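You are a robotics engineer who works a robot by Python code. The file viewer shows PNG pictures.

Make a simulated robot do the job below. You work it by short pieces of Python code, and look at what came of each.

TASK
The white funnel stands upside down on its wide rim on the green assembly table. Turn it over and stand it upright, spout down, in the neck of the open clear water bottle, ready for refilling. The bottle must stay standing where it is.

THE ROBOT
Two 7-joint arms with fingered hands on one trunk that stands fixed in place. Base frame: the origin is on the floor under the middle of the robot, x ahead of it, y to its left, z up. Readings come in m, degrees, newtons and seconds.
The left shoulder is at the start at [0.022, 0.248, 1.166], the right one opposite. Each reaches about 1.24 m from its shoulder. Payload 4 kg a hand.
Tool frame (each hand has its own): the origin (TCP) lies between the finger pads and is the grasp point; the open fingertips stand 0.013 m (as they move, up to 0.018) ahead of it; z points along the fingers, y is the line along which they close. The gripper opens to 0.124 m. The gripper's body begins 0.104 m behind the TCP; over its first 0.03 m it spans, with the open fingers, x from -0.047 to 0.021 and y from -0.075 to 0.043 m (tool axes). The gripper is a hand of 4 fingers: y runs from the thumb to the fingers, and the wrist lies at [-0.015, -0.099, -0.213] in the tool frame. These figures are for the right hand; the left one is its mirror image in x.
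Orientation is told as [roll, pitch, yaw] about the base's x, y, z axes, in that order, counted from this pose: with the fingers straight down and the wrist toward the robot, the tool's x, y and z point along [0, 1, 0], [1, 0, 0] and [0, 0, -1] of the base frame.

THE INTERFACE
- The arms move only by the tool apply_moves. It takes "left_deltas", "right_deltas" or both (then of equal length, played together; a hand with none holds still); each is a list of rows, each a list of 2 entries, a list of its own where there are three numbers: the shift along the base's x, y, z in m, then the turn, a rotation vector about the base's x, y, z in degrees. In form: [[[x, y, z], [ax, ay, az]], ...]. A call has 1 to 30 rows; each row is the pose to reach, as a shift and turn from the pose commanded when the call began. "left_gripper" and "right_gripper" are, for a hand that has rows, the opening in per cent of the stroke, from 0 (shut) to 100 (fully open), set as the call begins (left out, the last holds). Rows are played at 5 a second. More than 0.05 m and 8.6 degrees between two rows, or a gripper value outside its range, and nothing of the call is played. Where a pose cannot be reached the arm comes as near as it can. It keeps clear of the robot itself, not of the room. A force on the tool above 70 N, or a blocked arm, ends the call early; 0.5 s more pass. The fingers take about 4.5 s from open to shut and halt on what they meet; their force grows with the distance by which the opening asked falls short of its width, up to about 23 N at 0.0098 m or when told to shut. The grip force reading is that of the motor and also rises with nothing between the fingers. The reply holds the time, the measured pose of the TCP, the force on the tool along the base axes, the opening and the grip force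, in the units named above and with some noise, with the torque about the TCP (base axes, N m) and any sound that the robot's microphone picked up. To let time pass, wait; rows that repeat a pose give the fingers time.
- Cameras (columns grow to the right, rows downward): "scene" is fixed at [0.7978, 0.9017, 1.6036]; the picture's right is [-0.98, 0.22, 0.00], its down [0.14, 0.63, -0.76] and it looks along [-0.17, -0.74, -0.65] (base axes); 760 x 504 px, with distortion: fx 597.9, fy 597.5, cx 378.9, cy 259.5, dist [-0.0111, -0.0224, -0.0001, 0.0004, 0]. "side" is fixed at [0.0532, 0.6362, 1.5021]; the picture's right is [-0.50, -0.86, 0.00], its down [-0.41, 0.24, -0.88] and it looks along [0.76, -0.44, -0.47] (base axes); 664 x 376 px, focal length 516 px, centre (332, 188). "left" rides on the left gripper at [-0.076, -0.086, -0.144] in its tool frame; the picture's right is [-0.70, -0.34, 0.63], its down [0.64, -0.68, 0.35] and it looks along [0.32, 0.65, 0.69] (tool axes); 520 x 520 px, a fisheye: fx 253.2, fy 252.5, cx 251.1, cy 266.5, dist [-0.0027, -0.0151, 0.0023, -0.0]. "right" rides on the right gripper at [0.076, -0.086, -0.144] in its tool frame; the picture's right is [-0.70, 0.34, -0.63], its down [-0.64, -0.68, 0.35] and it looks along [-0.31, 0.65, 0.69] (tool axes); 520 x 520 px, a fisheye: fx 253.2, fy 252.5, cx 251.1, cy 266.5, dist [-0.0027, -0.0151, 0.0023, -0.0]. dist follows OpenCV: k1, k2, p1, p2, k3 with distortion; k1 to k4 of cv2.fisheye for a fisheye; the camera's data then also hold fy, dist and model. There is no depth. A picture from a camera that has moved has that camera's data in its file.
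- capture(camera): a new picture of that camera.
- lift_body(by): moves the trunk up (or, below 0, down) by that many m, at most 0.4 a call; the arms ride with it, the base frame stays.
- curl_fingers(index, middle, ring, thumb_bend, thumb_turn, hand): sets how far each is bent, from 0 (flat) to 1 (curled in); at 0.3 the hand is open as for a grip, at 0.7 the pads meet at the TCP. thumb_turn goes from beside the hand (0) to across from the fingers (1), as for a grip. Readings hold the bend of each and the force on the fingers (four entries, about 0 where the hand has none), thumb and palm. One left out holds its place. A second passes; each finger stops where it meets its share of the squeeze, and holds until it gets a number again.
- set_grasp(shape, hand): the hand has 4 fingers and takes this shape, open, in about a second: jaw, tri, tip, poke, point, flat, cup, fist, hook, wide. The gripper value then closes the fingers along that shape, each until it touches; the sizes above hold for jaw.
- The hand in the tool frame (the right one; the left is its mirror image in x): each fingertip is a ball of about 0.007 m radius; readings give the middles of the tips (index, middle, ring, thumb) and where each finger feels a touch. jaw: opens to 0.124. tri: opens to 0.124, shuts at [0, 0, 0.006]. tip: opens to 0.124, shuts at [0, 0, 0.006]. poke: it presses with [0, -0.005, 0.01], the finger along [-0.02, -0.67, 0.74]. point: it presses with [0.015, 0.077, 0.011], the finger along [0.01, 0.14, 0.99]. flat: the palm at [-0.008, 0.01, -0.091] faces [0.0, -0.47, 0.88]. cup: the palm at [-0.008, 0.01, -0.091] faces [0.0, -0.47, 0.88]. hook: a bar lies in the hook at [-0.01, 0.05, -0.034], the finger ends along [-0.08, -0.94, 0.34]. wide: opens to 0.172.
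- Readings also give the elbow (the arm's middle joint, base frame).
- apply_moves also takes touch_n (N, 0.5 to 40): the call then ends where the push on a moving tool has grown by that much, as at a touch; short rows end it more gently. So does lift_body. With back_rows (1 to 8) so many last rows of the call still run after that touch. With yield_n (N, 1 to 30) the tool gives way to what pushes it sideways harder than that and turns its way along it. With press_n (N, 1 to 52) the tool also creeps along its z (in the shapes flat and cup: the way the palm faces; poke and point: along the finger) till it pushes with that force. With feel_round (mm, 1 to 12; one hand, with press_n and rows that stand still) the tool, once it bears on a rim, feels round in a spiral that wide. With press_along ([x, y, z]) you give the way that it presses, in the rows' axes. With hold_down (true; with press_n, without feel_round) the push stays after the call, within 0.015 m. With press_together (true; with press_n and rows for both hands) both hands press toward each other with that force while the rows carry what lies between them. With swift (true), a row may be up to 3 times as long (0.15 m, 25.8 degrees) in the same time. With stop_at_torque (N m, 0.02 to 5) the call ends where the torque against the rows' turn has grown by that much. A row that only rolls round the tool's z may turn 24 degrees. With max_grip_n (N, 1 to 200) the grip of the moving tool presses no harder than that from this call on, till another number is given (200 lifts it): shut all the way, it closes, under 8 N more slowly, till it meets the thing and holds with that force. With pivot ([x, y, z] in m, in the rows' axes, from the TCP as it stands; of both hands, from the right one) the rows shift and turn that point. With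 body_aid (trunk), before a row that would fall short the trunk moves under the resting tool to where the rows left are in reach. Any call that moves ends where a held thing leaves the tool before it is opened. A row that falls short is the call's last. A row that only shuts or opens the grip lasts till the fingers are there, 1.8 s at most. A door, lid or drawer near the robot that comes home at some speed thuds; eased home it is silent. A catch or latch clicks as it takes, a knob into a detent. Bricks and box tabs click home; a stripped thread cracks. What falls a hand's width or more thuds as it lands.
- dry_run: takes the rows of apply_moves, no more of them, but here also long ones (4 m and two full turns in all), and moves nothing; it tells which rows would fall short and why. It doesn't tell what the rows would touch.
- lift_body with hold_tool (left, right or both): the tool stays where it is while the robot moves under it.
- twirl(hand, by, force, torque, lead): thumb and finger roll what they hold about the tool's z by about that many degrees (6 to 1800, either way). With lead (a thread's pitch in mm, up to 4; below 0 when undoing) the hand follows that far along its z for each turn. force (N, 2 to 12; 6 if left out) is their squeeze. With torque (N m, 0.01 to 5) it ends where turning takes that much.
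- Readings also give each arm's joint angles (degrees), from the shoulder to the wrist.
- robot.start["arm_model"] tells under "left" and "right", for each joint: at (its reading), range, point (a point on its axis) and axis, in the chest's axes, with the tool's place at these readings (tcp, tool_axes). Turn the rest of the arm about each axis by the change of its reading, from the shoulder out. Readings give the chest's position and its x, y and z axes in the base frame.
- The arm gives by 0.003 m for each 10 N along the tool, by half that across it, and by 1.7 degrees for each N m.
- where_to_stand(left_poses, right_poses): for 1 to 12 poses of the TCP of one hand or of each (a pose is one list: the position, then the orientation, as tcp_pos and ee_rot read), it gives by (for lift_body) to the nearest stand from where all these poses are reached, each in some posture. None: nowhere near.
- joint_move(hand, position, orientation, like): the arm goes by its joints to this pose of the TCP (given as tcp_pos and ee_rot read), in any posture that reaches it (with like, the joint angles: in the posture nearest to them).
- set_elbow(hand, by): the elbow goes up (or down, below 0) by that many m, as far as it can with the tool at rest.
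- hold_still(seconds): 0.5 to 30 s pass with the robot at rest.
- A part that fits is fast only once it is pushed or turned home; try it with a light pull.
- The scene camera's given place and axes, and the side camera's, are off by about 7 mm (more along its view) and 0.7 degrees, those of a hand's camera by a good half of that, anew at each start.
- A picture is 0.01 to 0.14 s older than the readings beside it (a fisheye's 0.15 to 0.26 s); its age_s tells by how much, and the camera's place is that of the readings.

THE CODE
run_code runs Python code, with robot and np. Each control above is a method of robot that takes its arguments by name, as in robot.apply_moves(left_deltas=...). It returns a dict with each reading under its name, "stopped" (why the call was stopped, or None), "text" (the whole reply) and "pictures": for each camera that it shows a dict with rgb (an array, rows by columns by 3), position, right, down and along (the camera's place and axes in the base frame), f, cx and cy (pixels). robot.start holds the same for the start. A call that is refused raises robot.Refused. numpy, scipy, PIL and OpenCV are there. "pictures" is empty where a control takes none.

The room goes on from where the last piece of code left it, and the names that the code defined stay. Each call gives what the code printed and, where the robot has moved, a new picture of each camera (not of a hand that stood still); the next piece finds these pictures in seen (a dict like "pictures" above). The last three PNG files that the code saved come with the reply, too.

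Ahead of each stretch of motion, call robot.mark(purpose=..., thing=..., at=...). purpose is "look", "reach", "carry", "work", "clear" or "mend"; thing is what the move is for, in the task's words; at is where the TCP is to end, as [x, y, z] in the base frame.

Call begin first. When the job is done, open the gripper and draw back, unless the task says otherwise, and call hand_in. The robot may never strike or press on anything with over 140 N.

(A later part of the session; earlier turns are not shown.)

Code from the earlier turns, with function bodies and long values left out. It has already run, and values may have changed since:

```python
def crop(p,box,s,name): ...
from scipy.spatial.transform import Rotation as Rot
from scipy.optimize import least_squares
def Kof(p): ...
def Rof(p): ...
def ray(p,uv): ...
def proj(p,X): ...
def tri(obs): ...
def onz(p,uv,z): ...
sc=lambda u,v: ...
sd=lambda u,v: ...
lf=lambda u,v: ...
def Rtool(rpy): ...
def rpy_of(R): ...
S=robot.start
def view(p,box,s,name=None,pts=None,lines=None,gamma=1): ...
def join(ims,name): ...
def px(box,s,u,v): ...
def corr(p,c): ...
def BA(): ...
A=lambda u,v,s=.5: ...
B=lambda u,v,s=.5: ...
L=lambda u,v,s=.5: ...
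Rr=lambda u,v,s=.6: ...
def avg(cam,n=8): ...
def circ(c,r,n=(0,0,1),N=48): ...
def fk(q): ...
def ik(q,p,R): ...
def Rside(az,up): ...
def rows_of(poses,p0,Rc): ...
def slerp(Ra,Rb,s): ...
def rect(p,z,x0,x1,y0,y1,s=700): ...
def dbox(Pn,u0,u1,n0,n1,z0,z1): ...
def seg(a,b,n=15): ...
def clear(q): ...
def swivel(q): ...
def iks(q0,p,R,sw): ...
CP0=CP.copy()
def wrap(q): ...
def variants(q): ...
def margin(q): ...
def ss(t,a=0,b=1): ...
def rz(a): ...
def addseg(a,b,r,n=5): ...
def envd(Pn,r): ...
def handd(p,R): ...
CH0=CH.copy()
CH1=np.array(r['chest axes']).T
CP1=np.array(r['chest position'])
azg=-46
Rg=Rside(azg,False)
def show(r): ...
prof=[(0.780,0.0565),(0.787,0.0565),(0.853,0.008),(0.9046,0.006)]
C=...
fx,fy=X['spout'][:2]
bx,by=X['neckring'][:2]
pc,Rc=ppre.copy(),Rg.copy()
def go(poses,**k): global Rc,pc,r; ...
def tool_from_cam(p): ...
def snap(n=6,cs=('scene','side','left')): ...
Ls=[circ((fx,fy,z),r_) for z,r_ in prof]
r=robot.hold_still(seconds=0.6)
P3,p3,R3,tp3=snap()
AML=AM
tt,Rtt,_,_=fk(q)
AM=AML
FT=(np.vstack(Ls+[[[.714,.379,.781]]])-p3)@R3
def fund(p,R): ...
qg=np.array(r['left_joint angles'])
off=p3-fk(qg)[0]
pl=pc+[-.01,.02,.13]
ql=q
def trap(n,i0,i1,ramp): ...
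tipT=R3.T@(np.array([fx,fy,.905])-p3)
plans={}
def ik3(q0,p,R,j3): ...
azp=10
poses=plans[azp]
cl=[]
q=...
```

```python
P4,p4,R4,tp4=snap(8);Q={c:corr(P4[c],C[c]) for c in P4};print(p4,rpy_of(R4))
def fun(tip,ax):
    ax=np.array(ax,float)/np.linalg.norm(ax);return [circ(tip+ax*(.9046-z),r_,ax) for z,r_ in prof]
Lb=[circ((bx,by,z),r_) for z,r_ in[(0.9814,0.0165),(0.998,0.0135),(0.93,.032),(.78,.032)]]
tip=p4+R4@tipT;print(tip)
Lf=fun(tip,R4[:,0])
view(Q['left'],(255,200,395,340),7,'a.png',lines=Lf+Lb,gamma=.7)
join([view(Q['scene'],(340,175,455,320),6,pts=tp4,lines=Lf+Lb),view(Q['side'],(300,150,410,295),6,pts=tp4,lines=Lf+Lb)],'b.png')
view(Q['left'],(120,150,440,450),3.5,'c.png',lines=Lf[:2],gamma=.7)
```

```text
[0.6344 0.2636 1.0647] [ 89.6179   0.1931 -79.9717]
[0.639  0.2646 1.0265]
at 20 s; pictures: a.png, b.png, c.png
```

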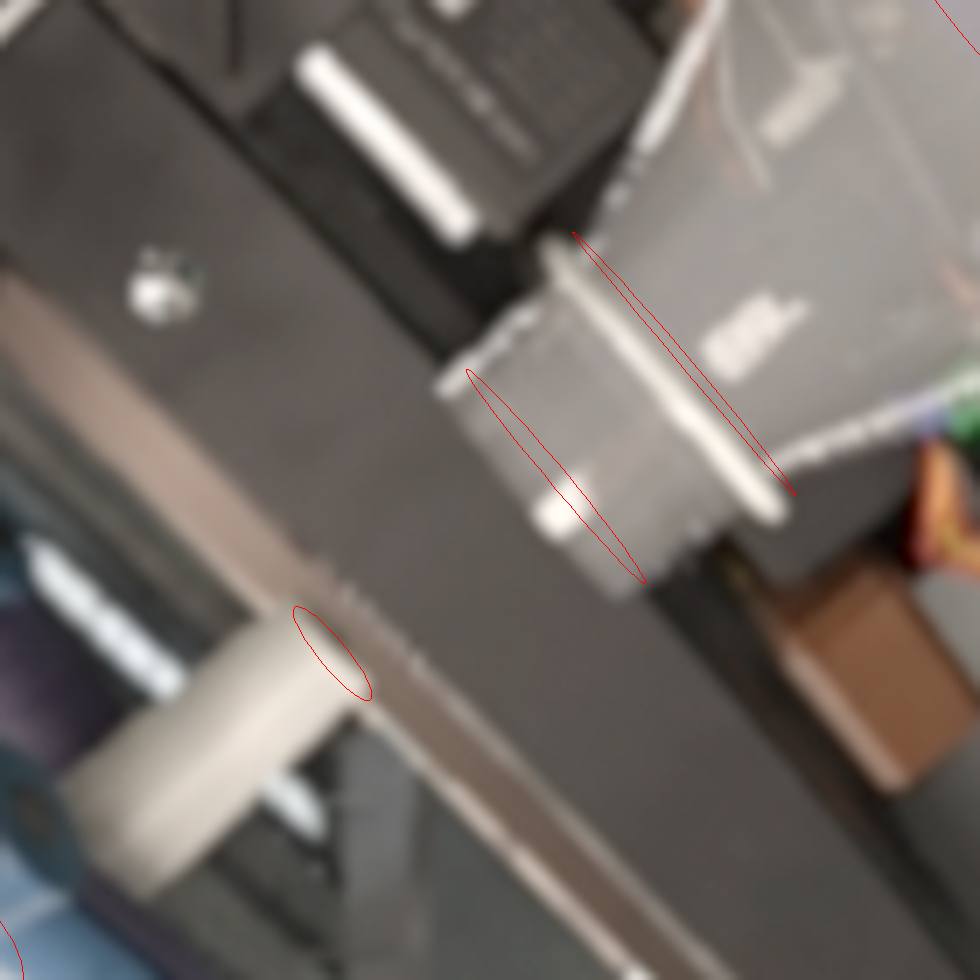

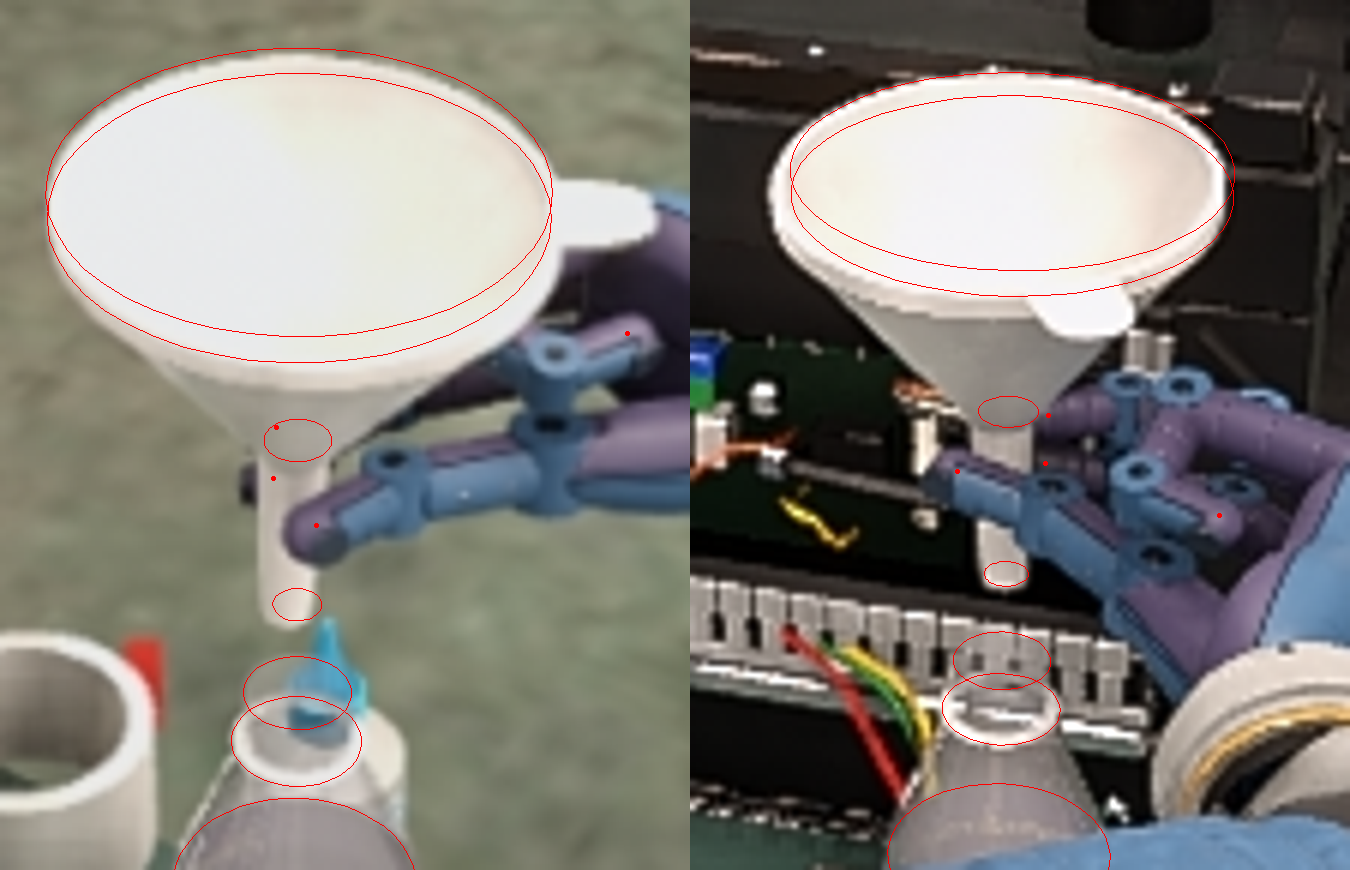

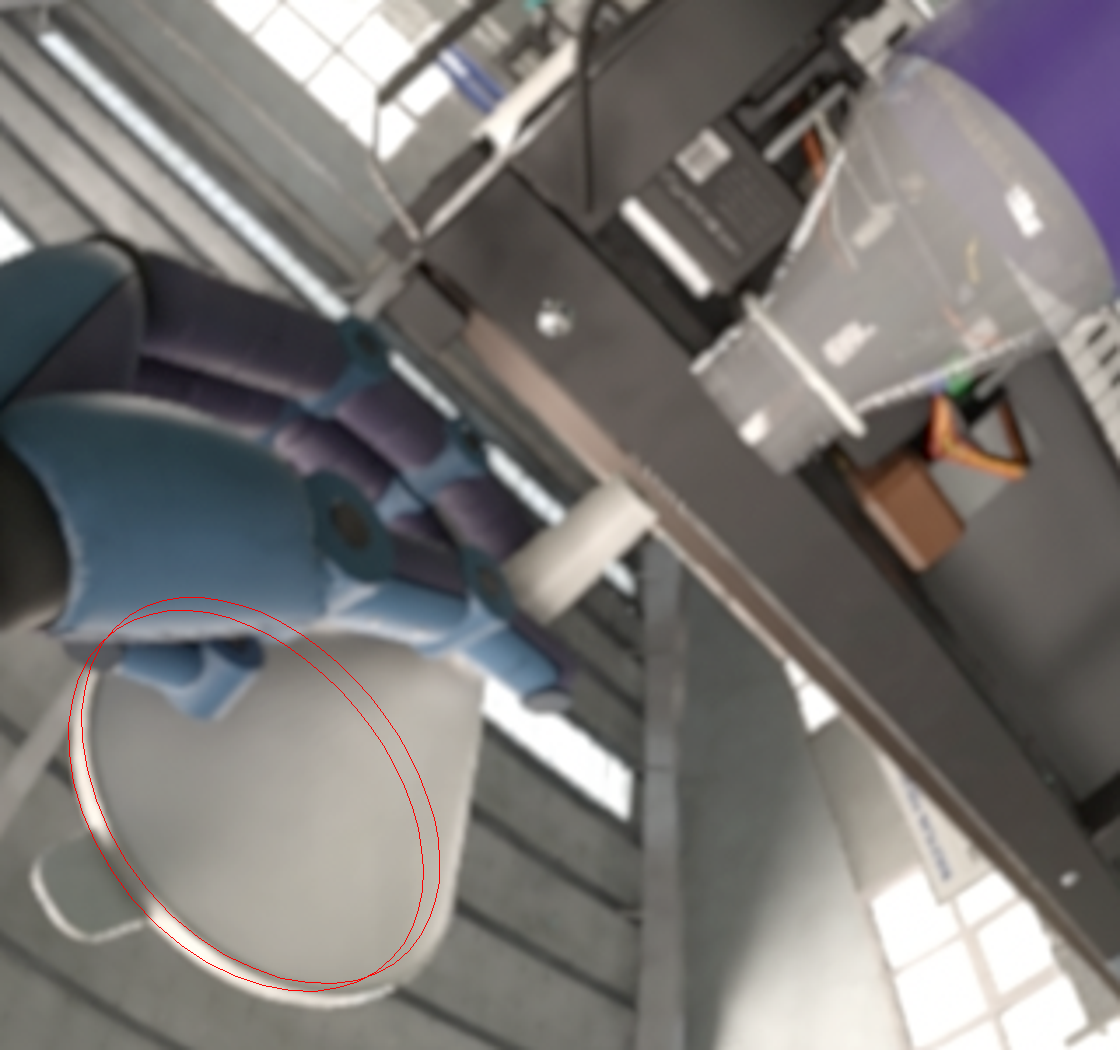

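```python
from scipy.ndimage import map_coordinates
def rim_edges(p,c,ax,win=6):
    g=np.array(p['rgb'],float).min(2)**2.2;uv=proj(p,circ(c,.0565,ax,90))[:-1];m=uv.mean(0);out=[]
    for i,q in enumerate(uv):
        t=uv[(i+1)%90]-uv[i-1];n=np.array([t[1],-t[0]]);n/=np.linalg.norm(n);n*=np.sign(n@(q-m))
        if n[1]>.15: continue
        s=np.arange(-win,win,.1);v=map_coordinates(g,(q[1]+s*n[1],q[0]+s*n[0]),order=1)
        a,b=np.median(v[:15]),np.median(v[-15:])
        if a<170**2.2 or b>a*.5: continue
        k=np.argmax(v<(a+b)/2);out.append(q+s[k]*n)
    return np.array(out)
def fit_rim(Q,c,low):
    c=np.array(c,float);R_=.0565
    for win in(8,5,4):
        E={k:rim_edges(Q[k],c,c-low,win) for k in('scene','side')}
        def f(x):
            ax=x[:3]-low;ax=ax/np.linalg.norm(ax);o=[]
            for k in E:
                for e in E[k]:
                    oo,d=ray(Q[k],e);Pn=oo+d*((x[:3]-oo)@ax)/(d@ax);o.append(np.linalg.norm(Pn-x[:3])-x[3])
            return np.array(o)*1000
        o=least_squares(f,np.r_[c,R_],loss='soft_l1',f_scale=.5,x_scale=.001);c,R_=o.x[:3],o.x[3]
    ax=c-low;ax/=np.linalg.norm(ax)
    print('rim',c,'R %.4f'%R_,'n',[len(e) for e in E.values()],'res %.2f'%np.median(abs(o.fun)),'axis',ax,'tilt %.1f'%np.degrees(np.arccos(ax[2])),'len %.4f'%np.linalg.norm(c-low));return c,ax
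def tri2(obs):
    X0=tri(obs)[0];o=least_squares(lambda x:np.concatenate([proj(p,x)[0]-uv for p,uv in obs]),X0,x_scale=.001);return o.x,o.fun.round(1)
# register the hand camera on the neck ring
ring=np.array([bx,by,.9814])
def reg(p,uv):
    o,d=ray(p,uv);q=dict(p);sh=ring-(o+d*((ring-o)@d));q['position']=o+sh;print('hand shift',sh);return q,sh
Q['left'],sh=reg(Q['left'],px((255,200),7,661,383))
tip,e=tri2([(Q['scene'],px((340,175),6,286,613)),(Q['side'],px((300,150),6,1002-690,577)),(Q['left'],px((255,200),7,323,657))]);print(tip,e)
o,d=ray(Q['left'],px((255,200),7,531,494));ntop=o+d*(np.array([bx,by])-o[:2])@d[:2]/(d[:2]@d[:2]) if False else o+d*(((np.array([bx,by])-o[:2])@d[:2])/(d[:2]@d[:2]));print('neck top',ntop)
c,ax=fit_rim(Q,tip+[0,0,.125],tip)
print('index bottom',(tp4[0]+sh)[2]-.007)
```

```text
hand shift [-0.      0.0001 -0.0031]
[0.6411 0.2638 1.0247] [ 0.4 -0.6  0.4 -0.4  0.5  0.1]
neck top [0.6388 0.2654 0.998 ]
rim [0.6391 0.2693 1.1493] R 0.0576 n [44, 47] res 0.28 axis [-0.0164  0.0436  0.9989] tilt 2.7 len 0.1247
index bottom 1.0460416644327468
at 20 s; pictures: none, as the robot has not moved
```

```python
rv=np.cross(ax,[0,0,1.]);tgt=np.array([bx,by,.980]);tipc=pc+(tip-sh-p4)
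poses=[]
for s in np.linspace(0,1,10)[1:]:
    dR=Rot.from_rotvec(rv*ss(s,0,.5)).as_matrix()
    t=tipc+(tgt-tip)*[ss(s,0,.5),ss(s,0,.5),ss(s)]
    poses.append((t+dR@(pc-tipc),dR@Rc))
robot.mark(purpose='carry',thing='white funnel',at=poses[-1][0].tolist())
go(poses,touch_n=4)
P5,p5,R5,tp5=snap(8);Q={k:corr(P5[k],C[k]) for k in P5};print(p5,rpy_of(R5))
Q['left']['position']=Q['left']['position']+sh
Lf=fun(tgt,[0,0,1])
view(Q['left'],(215,240,355,380),7,'a.png',lines=Lf[2:]+Lb,gamma=.7)
join([view(Q['scene'],(340,190,455,335),6,pts=tp5+sh,lines=Lf+Lb),view(Q['side'],(300,160,410,305),6,pts=tp5+sh,lines=Lf+Lb)],'b.png')
c,ax=fit_rim(Q,tgt+[0,0,.125],tgt)
```

```text
stopped: None
  t 22.9
  left_tcp_pos [0.6332, 0.2644, 1.0195]
  left_ee_rot [89.6, 2.4, -80.0]
  left_contact_force [-1.0, 0.4, -0.9]
  left_wrist_torque [0.03, 0.01, 0.01]
  left_gripper_width 0.0145
  left_grasp_force 9.3
  left_shape tri
  left_bend [0.65, 0.66, 1.0, 0.65, 1.0]
  left_finger forces [3.6, 4.6, 0.0, 0.1, 8.3, 0.1]
  left_fingertips [[-0.0085, 0.0141, 0.0053], [0.0071, 0.014, 0.0045], [0.0242, -0.0061, -0.0785], [0.0003, -0.0163, 0.0068]]
  left_touch [[-0.0081, 0.0085, 0.0059], [0.0076, 0.009, 0.0049], None, [-0.0011, -0.0076, 0.0024]]
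  left_joint angles [86.9, 65.8, -126.6, 130.9, 128.1, 51.1, -146.7]
  left_elbow [0.2486, 0.7087, 1.2875]
  left joints allow a turn about the tool's z of [20.0, -260.0]
  trunk travel left (down, up) [-0.474, 0.003]
  chest position [-0.0232, 0.0035, 1.3176]
cmd [0.6324 0.2648 1.0195] [ 89.5103   2.6219 -80.0112] clear 0.150 swivel 20
[0.6327 0.2638 1.0212] [ 89.5833   2.574  -79.9506]
rim [0.6389 0.2649 1.1058] R 0.0574 n [45, 49] res 0.38 axis [-0.0001 -0.0053  1.    ] tilt 0.3 len 0.1258
at 23 s; pictures: scene, left, side, a.png, b.png
```

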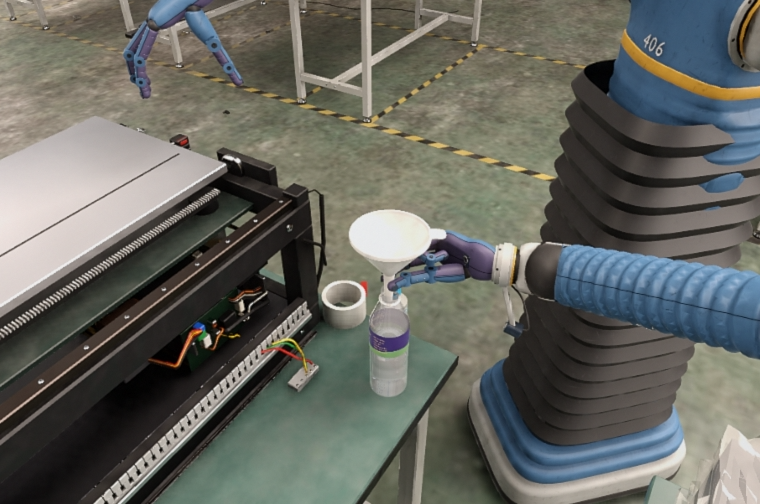

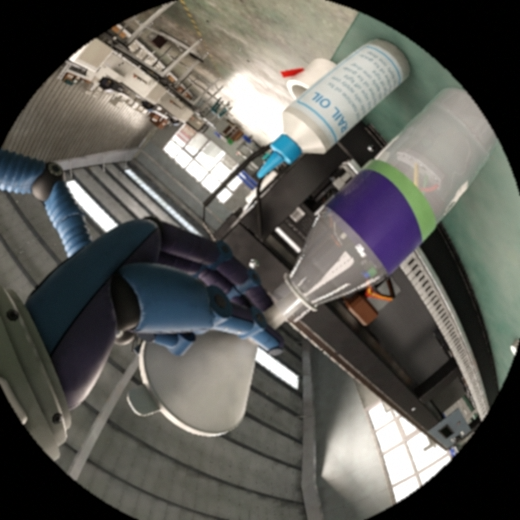

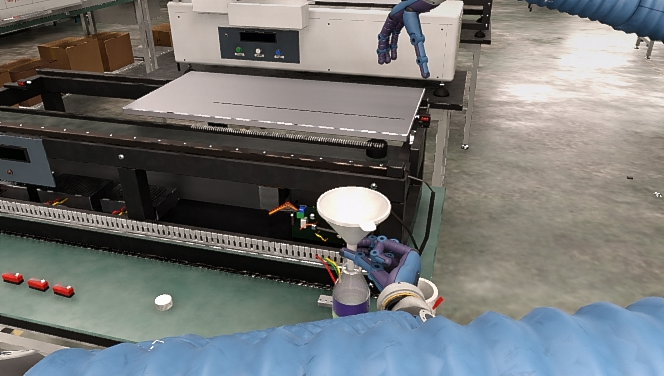

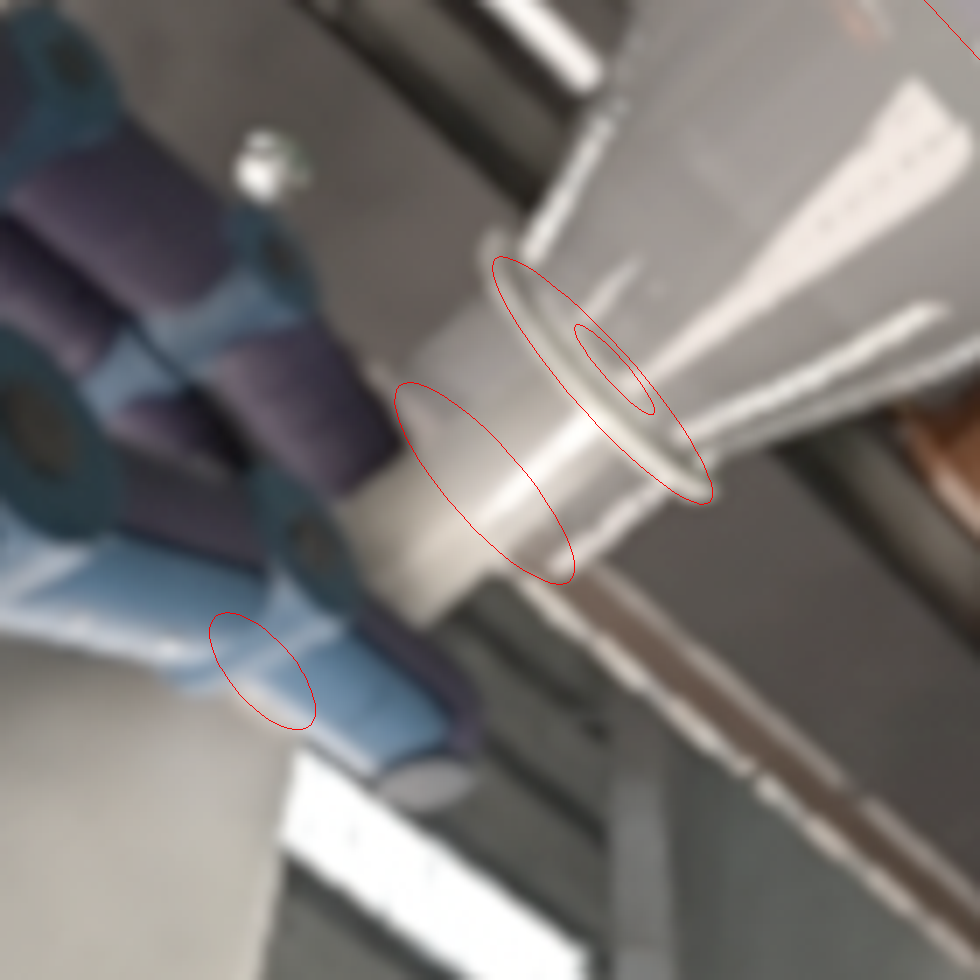

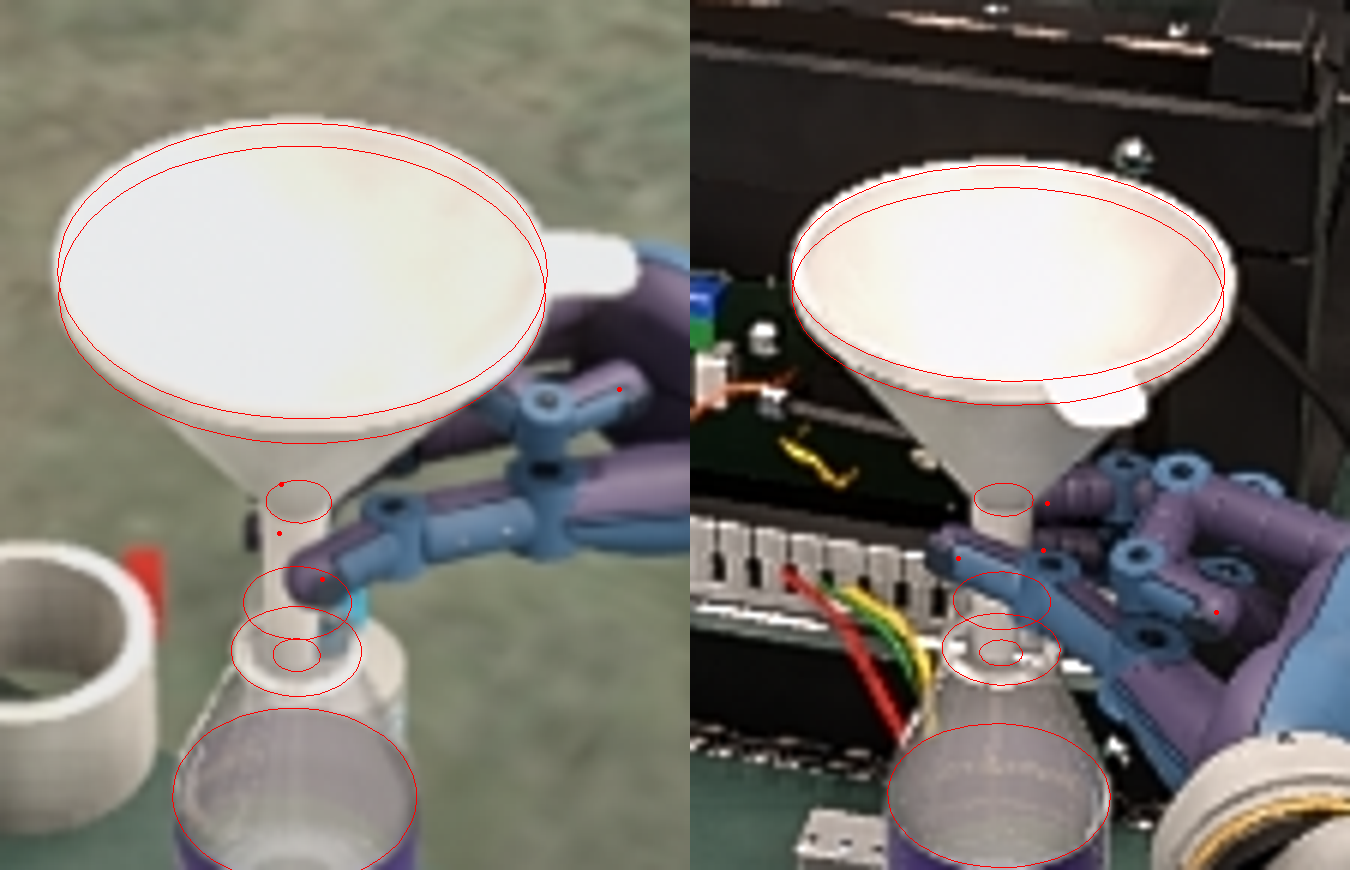

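```python
yh=Rc[:,1]*[1,1,0]
pn=pc+yh*.003
robot.mark(purpose='carry',thing='white funnel',at=pn.tolist())
go([(pc+yh*.003*s+[0,0,-.001*s],Rc) for s in(.4,.7,.85,.95,1)],left_gripper=34)
P6,p6,R6,tp6=snap(6);Q={k:corr(P6[k],C[k]) for k in P6};print(p6,rpy_of(R6))
Q['left']['position']=Q['left']['position']+sh
view(Q['left'],(195,220,375,400),5,'a.png',lines=Lb,gamma=.7)
join([view(Q['scene'],(335,195,450,340),6,pts=tp6+sh,lines=Lb),view(Q['side'],(300,165,410,310),6,pts=tp6+sh,lines=Lb)],'b.png')
```

```text
stopped: None
  t 24.3
  left_tcp_pos [0.6323, 0.2625, 1.0185]
  left_ee_rot [89.5, 2.4, -80.0]
  left_contact_force [1.0, -0.1, 0.3]
  left_wrist_torque [-0.01, 0.03, 0.0]
  left_gripper_width 0.0444
  left_grasp_force 0.0
  left_shape tri
  left_bend [0.56, 0.56, 0.96, 0.56, 1.0]
  left_finger forces [0.0, 0.0, 0.1, 0.1, 0.1, 0.0]
  left_fingertips [[-0.0088, 0.0281, 0.0043], [0.0072, 0.0296, 0.0035], [0.0242, -0.0096, -0.0679], [0.0005, -0.0303, 0.0066]]
  left_joint angles [86.7, 65.5, -126.6, 130.8, 128.2, 51.4, -146.8]
  left_elbow [0.2508, 0.7103, 1.2848]
  left joints allow a turn about the tool's z of [20.0, -260.0]
  trunk travel left (down, up) [-0.474, 0.003]
  chest position [-0.0233, 0.0035, 1.3176]
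cmd [0.6329 0.2618 1.0185] [ 89.5103   2.6219 -80.0112] clear 0.150 swivel 21
[0.6338 0.2613 1.0194] [ 89.4553   2.4995 -80.0489]
at 24 s; pictures: scene, left, side, a.png, b.png
```

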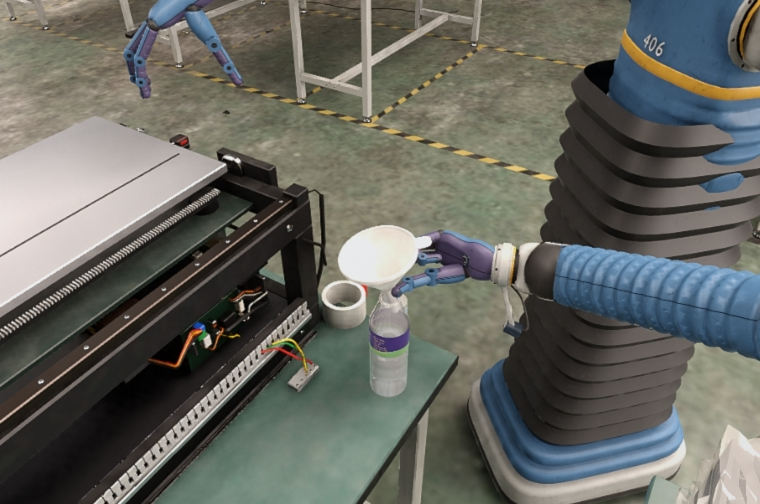

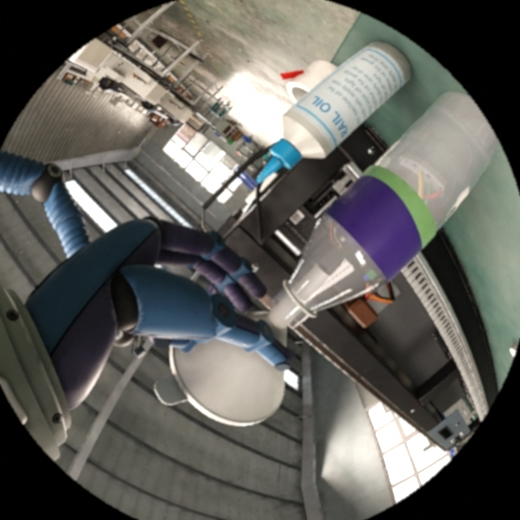

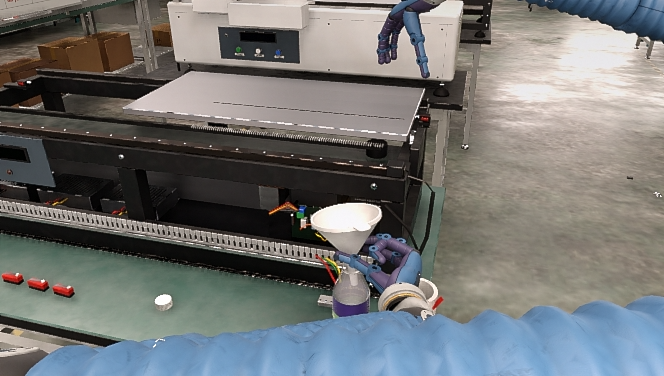

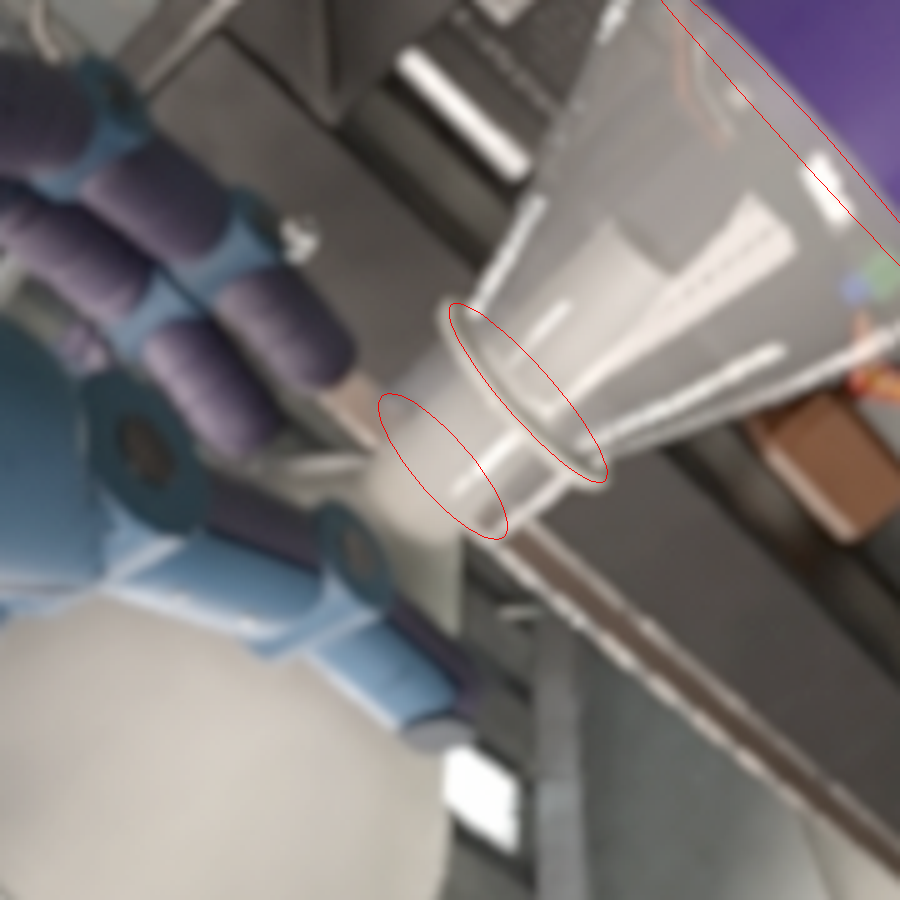

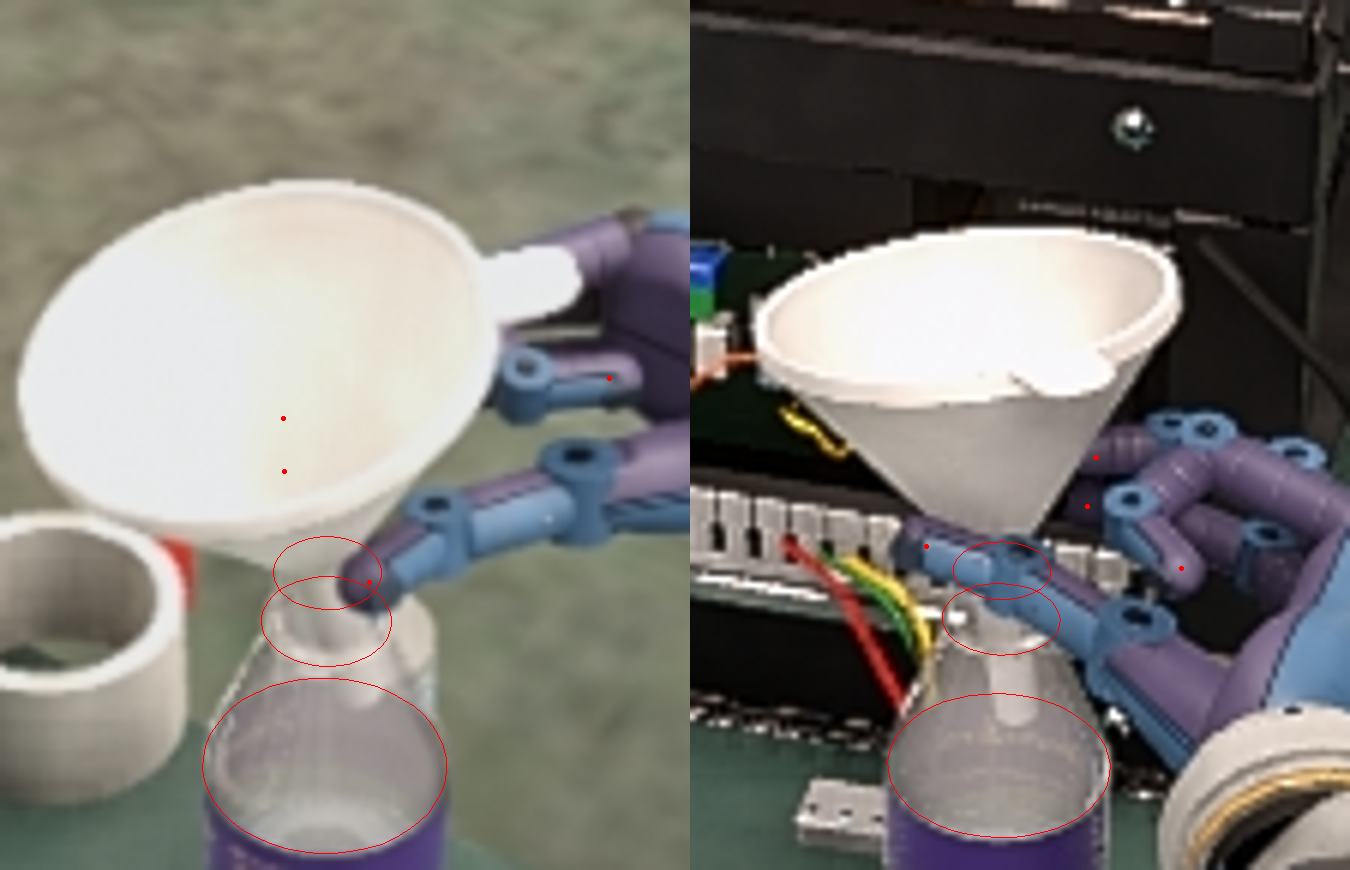

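```python
tip6,e=tri2([(Q['scene'],px((335,195),6,352,692)),(Q['side'],px((300,165),6,1017-690,717)),(Q['left'],px((195,220),5,637,247))]);print(tip6,e)
c0,e=tri2([(Q['scene'],px((335,195),6,259,354)),(Q['side'],px((300,165),6,968-690,307))]);print(c0,e)
c6,ax6=fit_rim(Q,c0,tip6)
def gaps(tipF,axF,pts):
    v=pts-tipF;h=v@axF;rho=np.linalg.norm(v-np.outer(h,axF),axis=1)
    return (rho-(.008+.735*(h-.052)))*np.cos(np.arctan(.735))-.007
print('junction',tip6+ax6*.052-[bx,by,.998]);print('tips rel neck',tp6+sh-[bx,by,.998]);print('gaps',gaps(tip6,ax6,tp6+sh))
print('axis in tool',R6.T@ax6)
Lf=fun(tip6,ax6)
view(Q['left'],(150,240,350,440),5,'a.png',lines=Lb[:2]+Lf,gamma=.7)
join([view(Q['scene'],(335,195,450,340),6,lines=Lf),view(Q['side'],(300,165,410,310),6,lines=Lf)],'b.png')
```

```text
[0.63   0.2642 0.9555] [ 1.  -1.1  0.6 -1.4  1.1 -0. ]
[0.6568 0.2669 1.0736] [-0.1 -0.4 -0.2  0.4]
rim [0.6571 0.2677 1.076 ] R 0.0579 n [43, 48] res 0.50 axis [0.2197 0.0282 0.9752] tilt 12.8 len 0.1236
junction [0.0025 0.0001 0.0082]
tips rel neck [[ 0.0039 -0.0307  0.0083]
 [ 0.0036 -0.033   0.0242]
 [-0.0732 -0.0075  0.0436]
 [-0.0038  0.0268  0.0201]]
gaps [0.0117 0.0048 0.0422 0.0024]
axis in tool [ 0.9767 -0.0323  0.212 ]
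at 24 s; pictures: a.png, b.png
```

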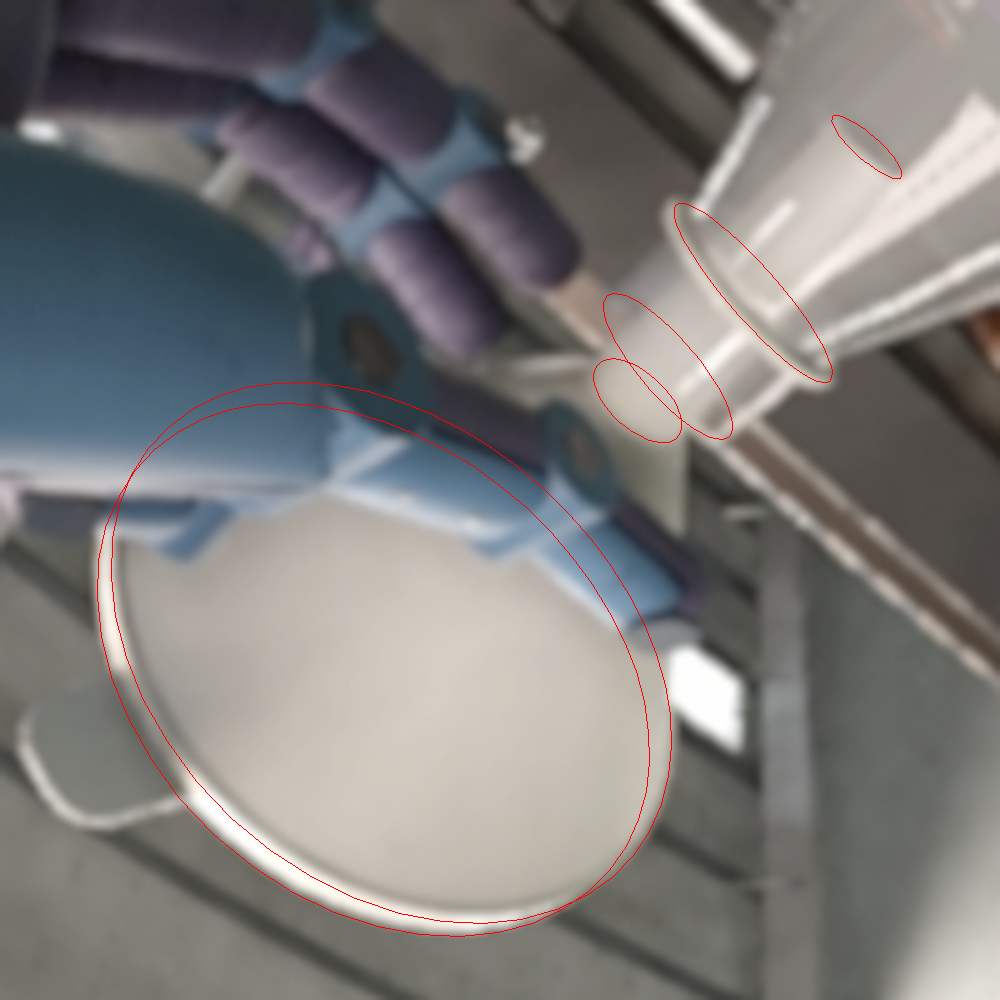

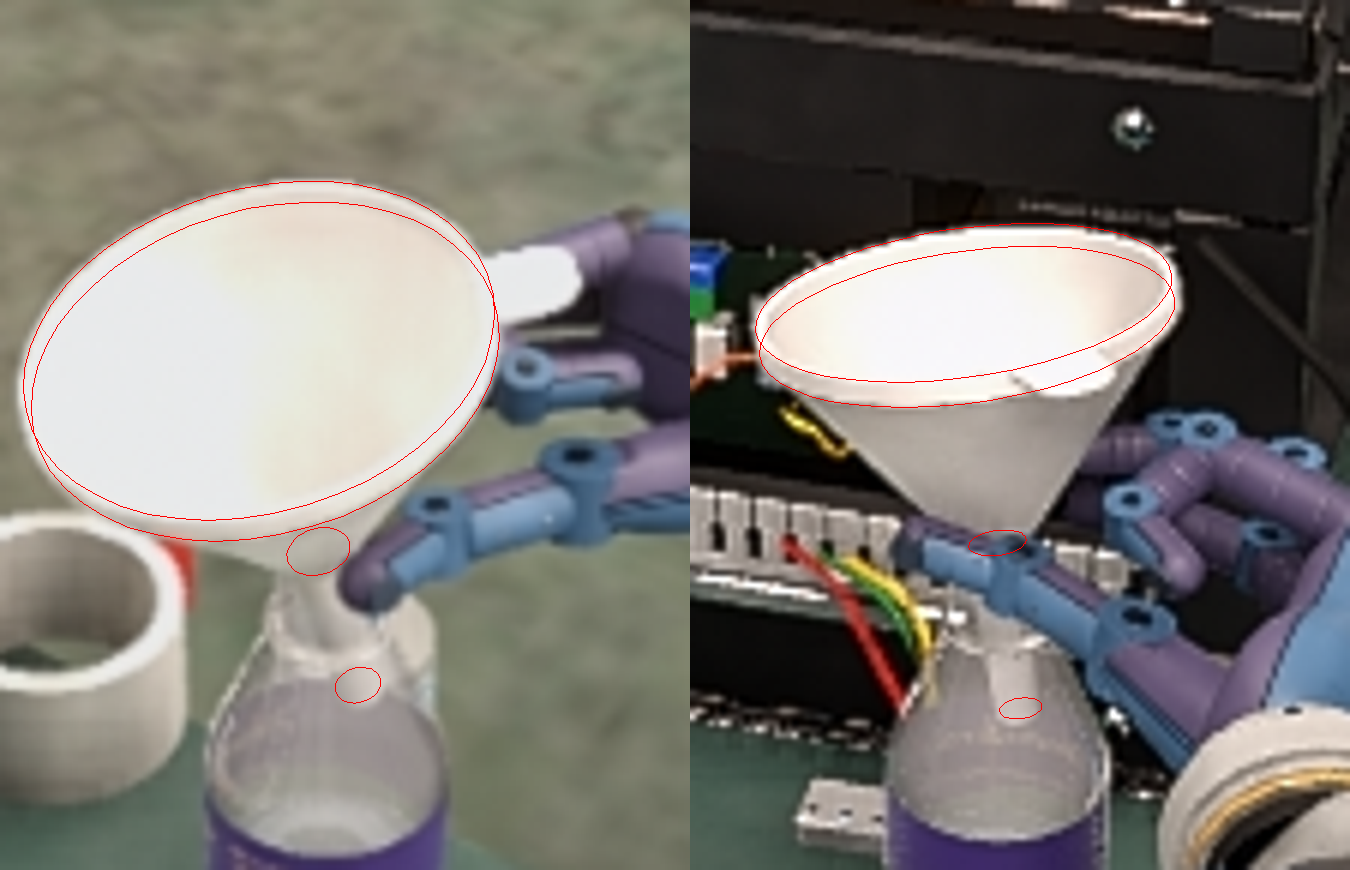

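```python
d=np.array([-.009,0,-.004])
poses=[(pc+d*ss(s),Rc) for s in np.linspace(0,1,6)[1:]]
robot.mark(purpose='carry',thing='white funnel',at=poses[-1][0].tolist())
go(poses)
P7,p7,R7,tp7=snap(6);Q={k:corr(P7[k],C[k]) for k in P7};print(p7,rpy_of(R7))
Q['left']['position']=Q['left']['position']+sh
view(Q['left'],(150,240,350,440),5,'a.png',lines=Lb[:2],gamma=.7)
join([view(Q['scene'],(335,195,450,340),6,lines=Lb),view(Q['side'],(300,165,410,310),6,lines=Lb)],'b.png')
```

```text
stopped: None
  t 25.8
  left_tcp_pos [0.6223, 0.2613, 1.0151]
  left_ee_rot [89.5, 2.4, -80.0]
  left_contact_force [0.3, -0.4, -0.3]
  left_wrist_torque [0.02, 0.01, 0.02]
  left_gripper_width 0.0411
  left_grasp_force 0.1
  left_shape tri
  left_bend [0.57, 0.57, 0.96, 0.57, 1.0]
  left_finger forces [0.0, 0.1, 0.0, 0.0, 0.1, 0.0]
  left_fingertips [[-0.0097, 0.0265, 0.0052], [0.008, 0.0278, 0.0044], [0.0234, -0.0103, -0.0694], [-0.0004, -0.028, 0.0072]]
  left_joint angles [87.2, 65.6, -128.0, 131.7, 127.6, 52.4, -146.8]
  left_elbow [0.2485, 0.71, 1.2839]
  left joints allow a turn about the tool's z of [20.0, -260.0]
  trunk travel left (down, up) [-0.474, 0.003]
  chest position [-0.0234, 0.0023, 1.3157]
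cmd [0.6239 0.2618 1.0145] [ 89.5103   2.6219 -80.0112] clear 0.149 swivel 21
[0.6234 0.2613 1.0162] [ 89.4776   2.5086 -80.0062]
at 26 s; pictures: scene, left, side, a.png, b.png
```

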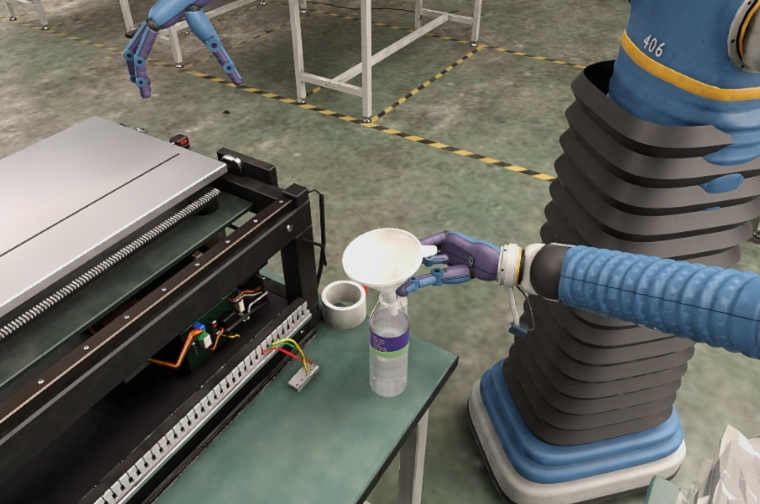

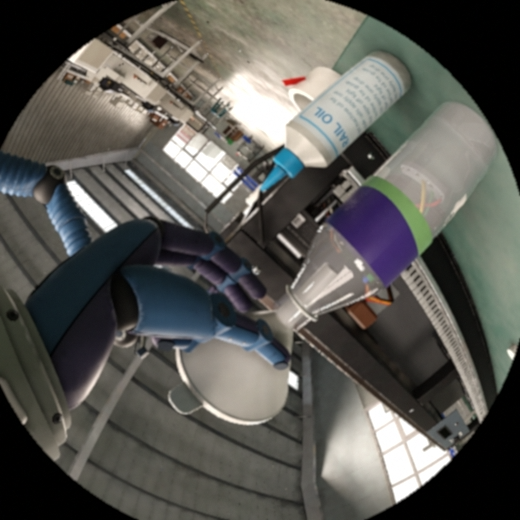

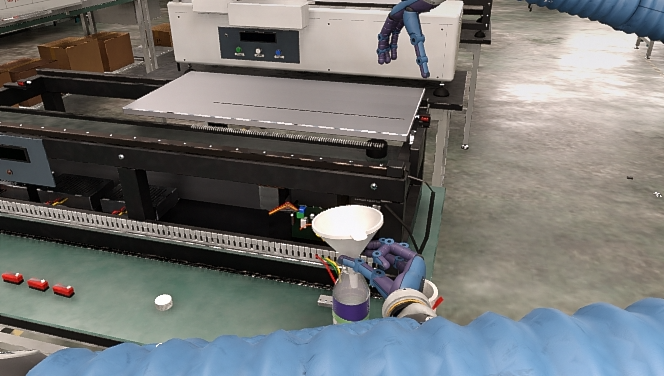

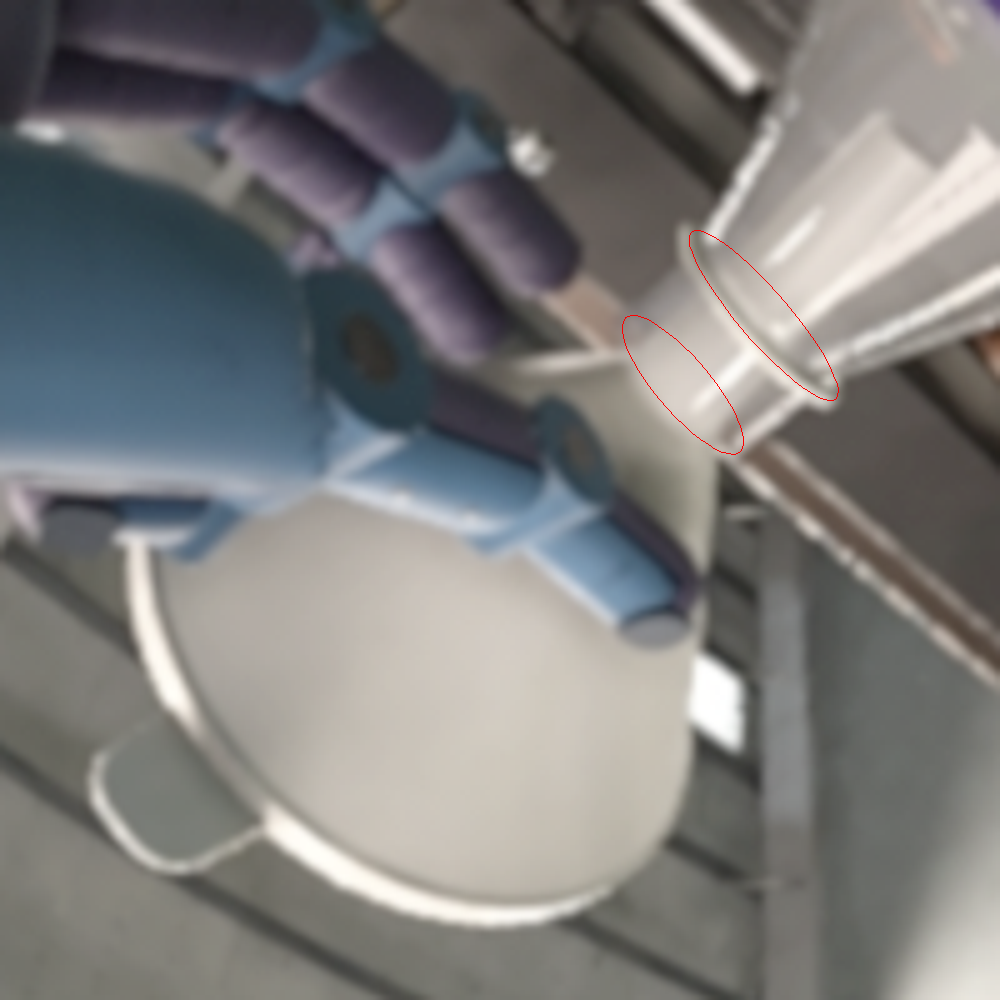

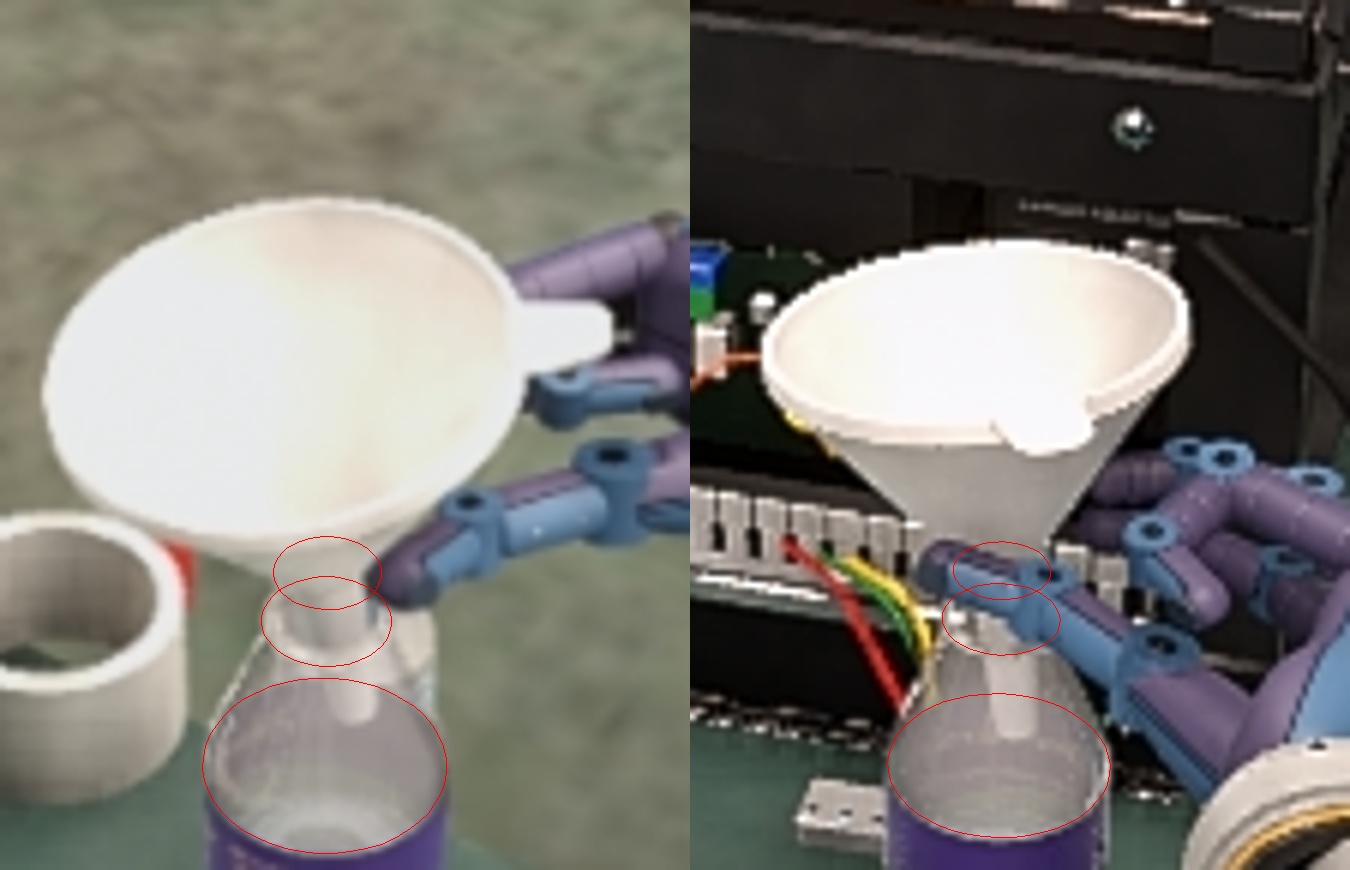

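```python
tip7,e=tri2([(Q['scene'],px((335,195),6,352,709)),(Q['side'],px((300,165),6,1017-690,727)),(Q['left'],px((150,240),5,910,145))]);print(tip7,e)
c0,e=tri2([(Q['scene'],px((335,195),6,286,367)),(Q['side'],px((300,165),6,976-690,333))])
c7,ax7=fit_rim(Q,c0,tip7)
print('junction',tip7+ax7*.052-[bx,by,.998]);print('tips rel neck',tp7+sh-[bx,by,.998]);print('gaps',gaps(tip7,ax7,tp7+sh))
print('axis in tool',R7.T@ax7)
Lf=fun(tip7,ax7)
view(Q['left'],(150,240,350,440),5,'a.png',lines=Lb[:2]+Lf,gamma=.7)
join([view(Q['scene'],(335,195,450,340),6,lines=Lf),view(Q['side'],(300,165,410,310),6,lines=Lf)],'b.png')
```

```text
[0.6312 0.264  0.9483] [ 0.1 -0.6  0.3 -0.2  0.4  0.1]
rim [0.6505 0.2685 1.0715] R 0.0578 n [44, 46] res 0.32 axis [0.1546 0.0361 0.9873] tilt 9.1 len 0.1248
junction [0.0003 0.0003 0.0017]
tips rel neck [[-0.0059 -0.0289  0.0042]
 [-0.0062 -0.0311  0.0218]
 [-0.0852 -0.0071  0.0395]
 [-0.0132  0.0247  0.0158]]
gaps [0.0105 0.003  0.0455 0.002 ]
axis in tool [ 0.9874 -0.0519  0.1495]
at 26 s; pictures: a.png, b.png
```

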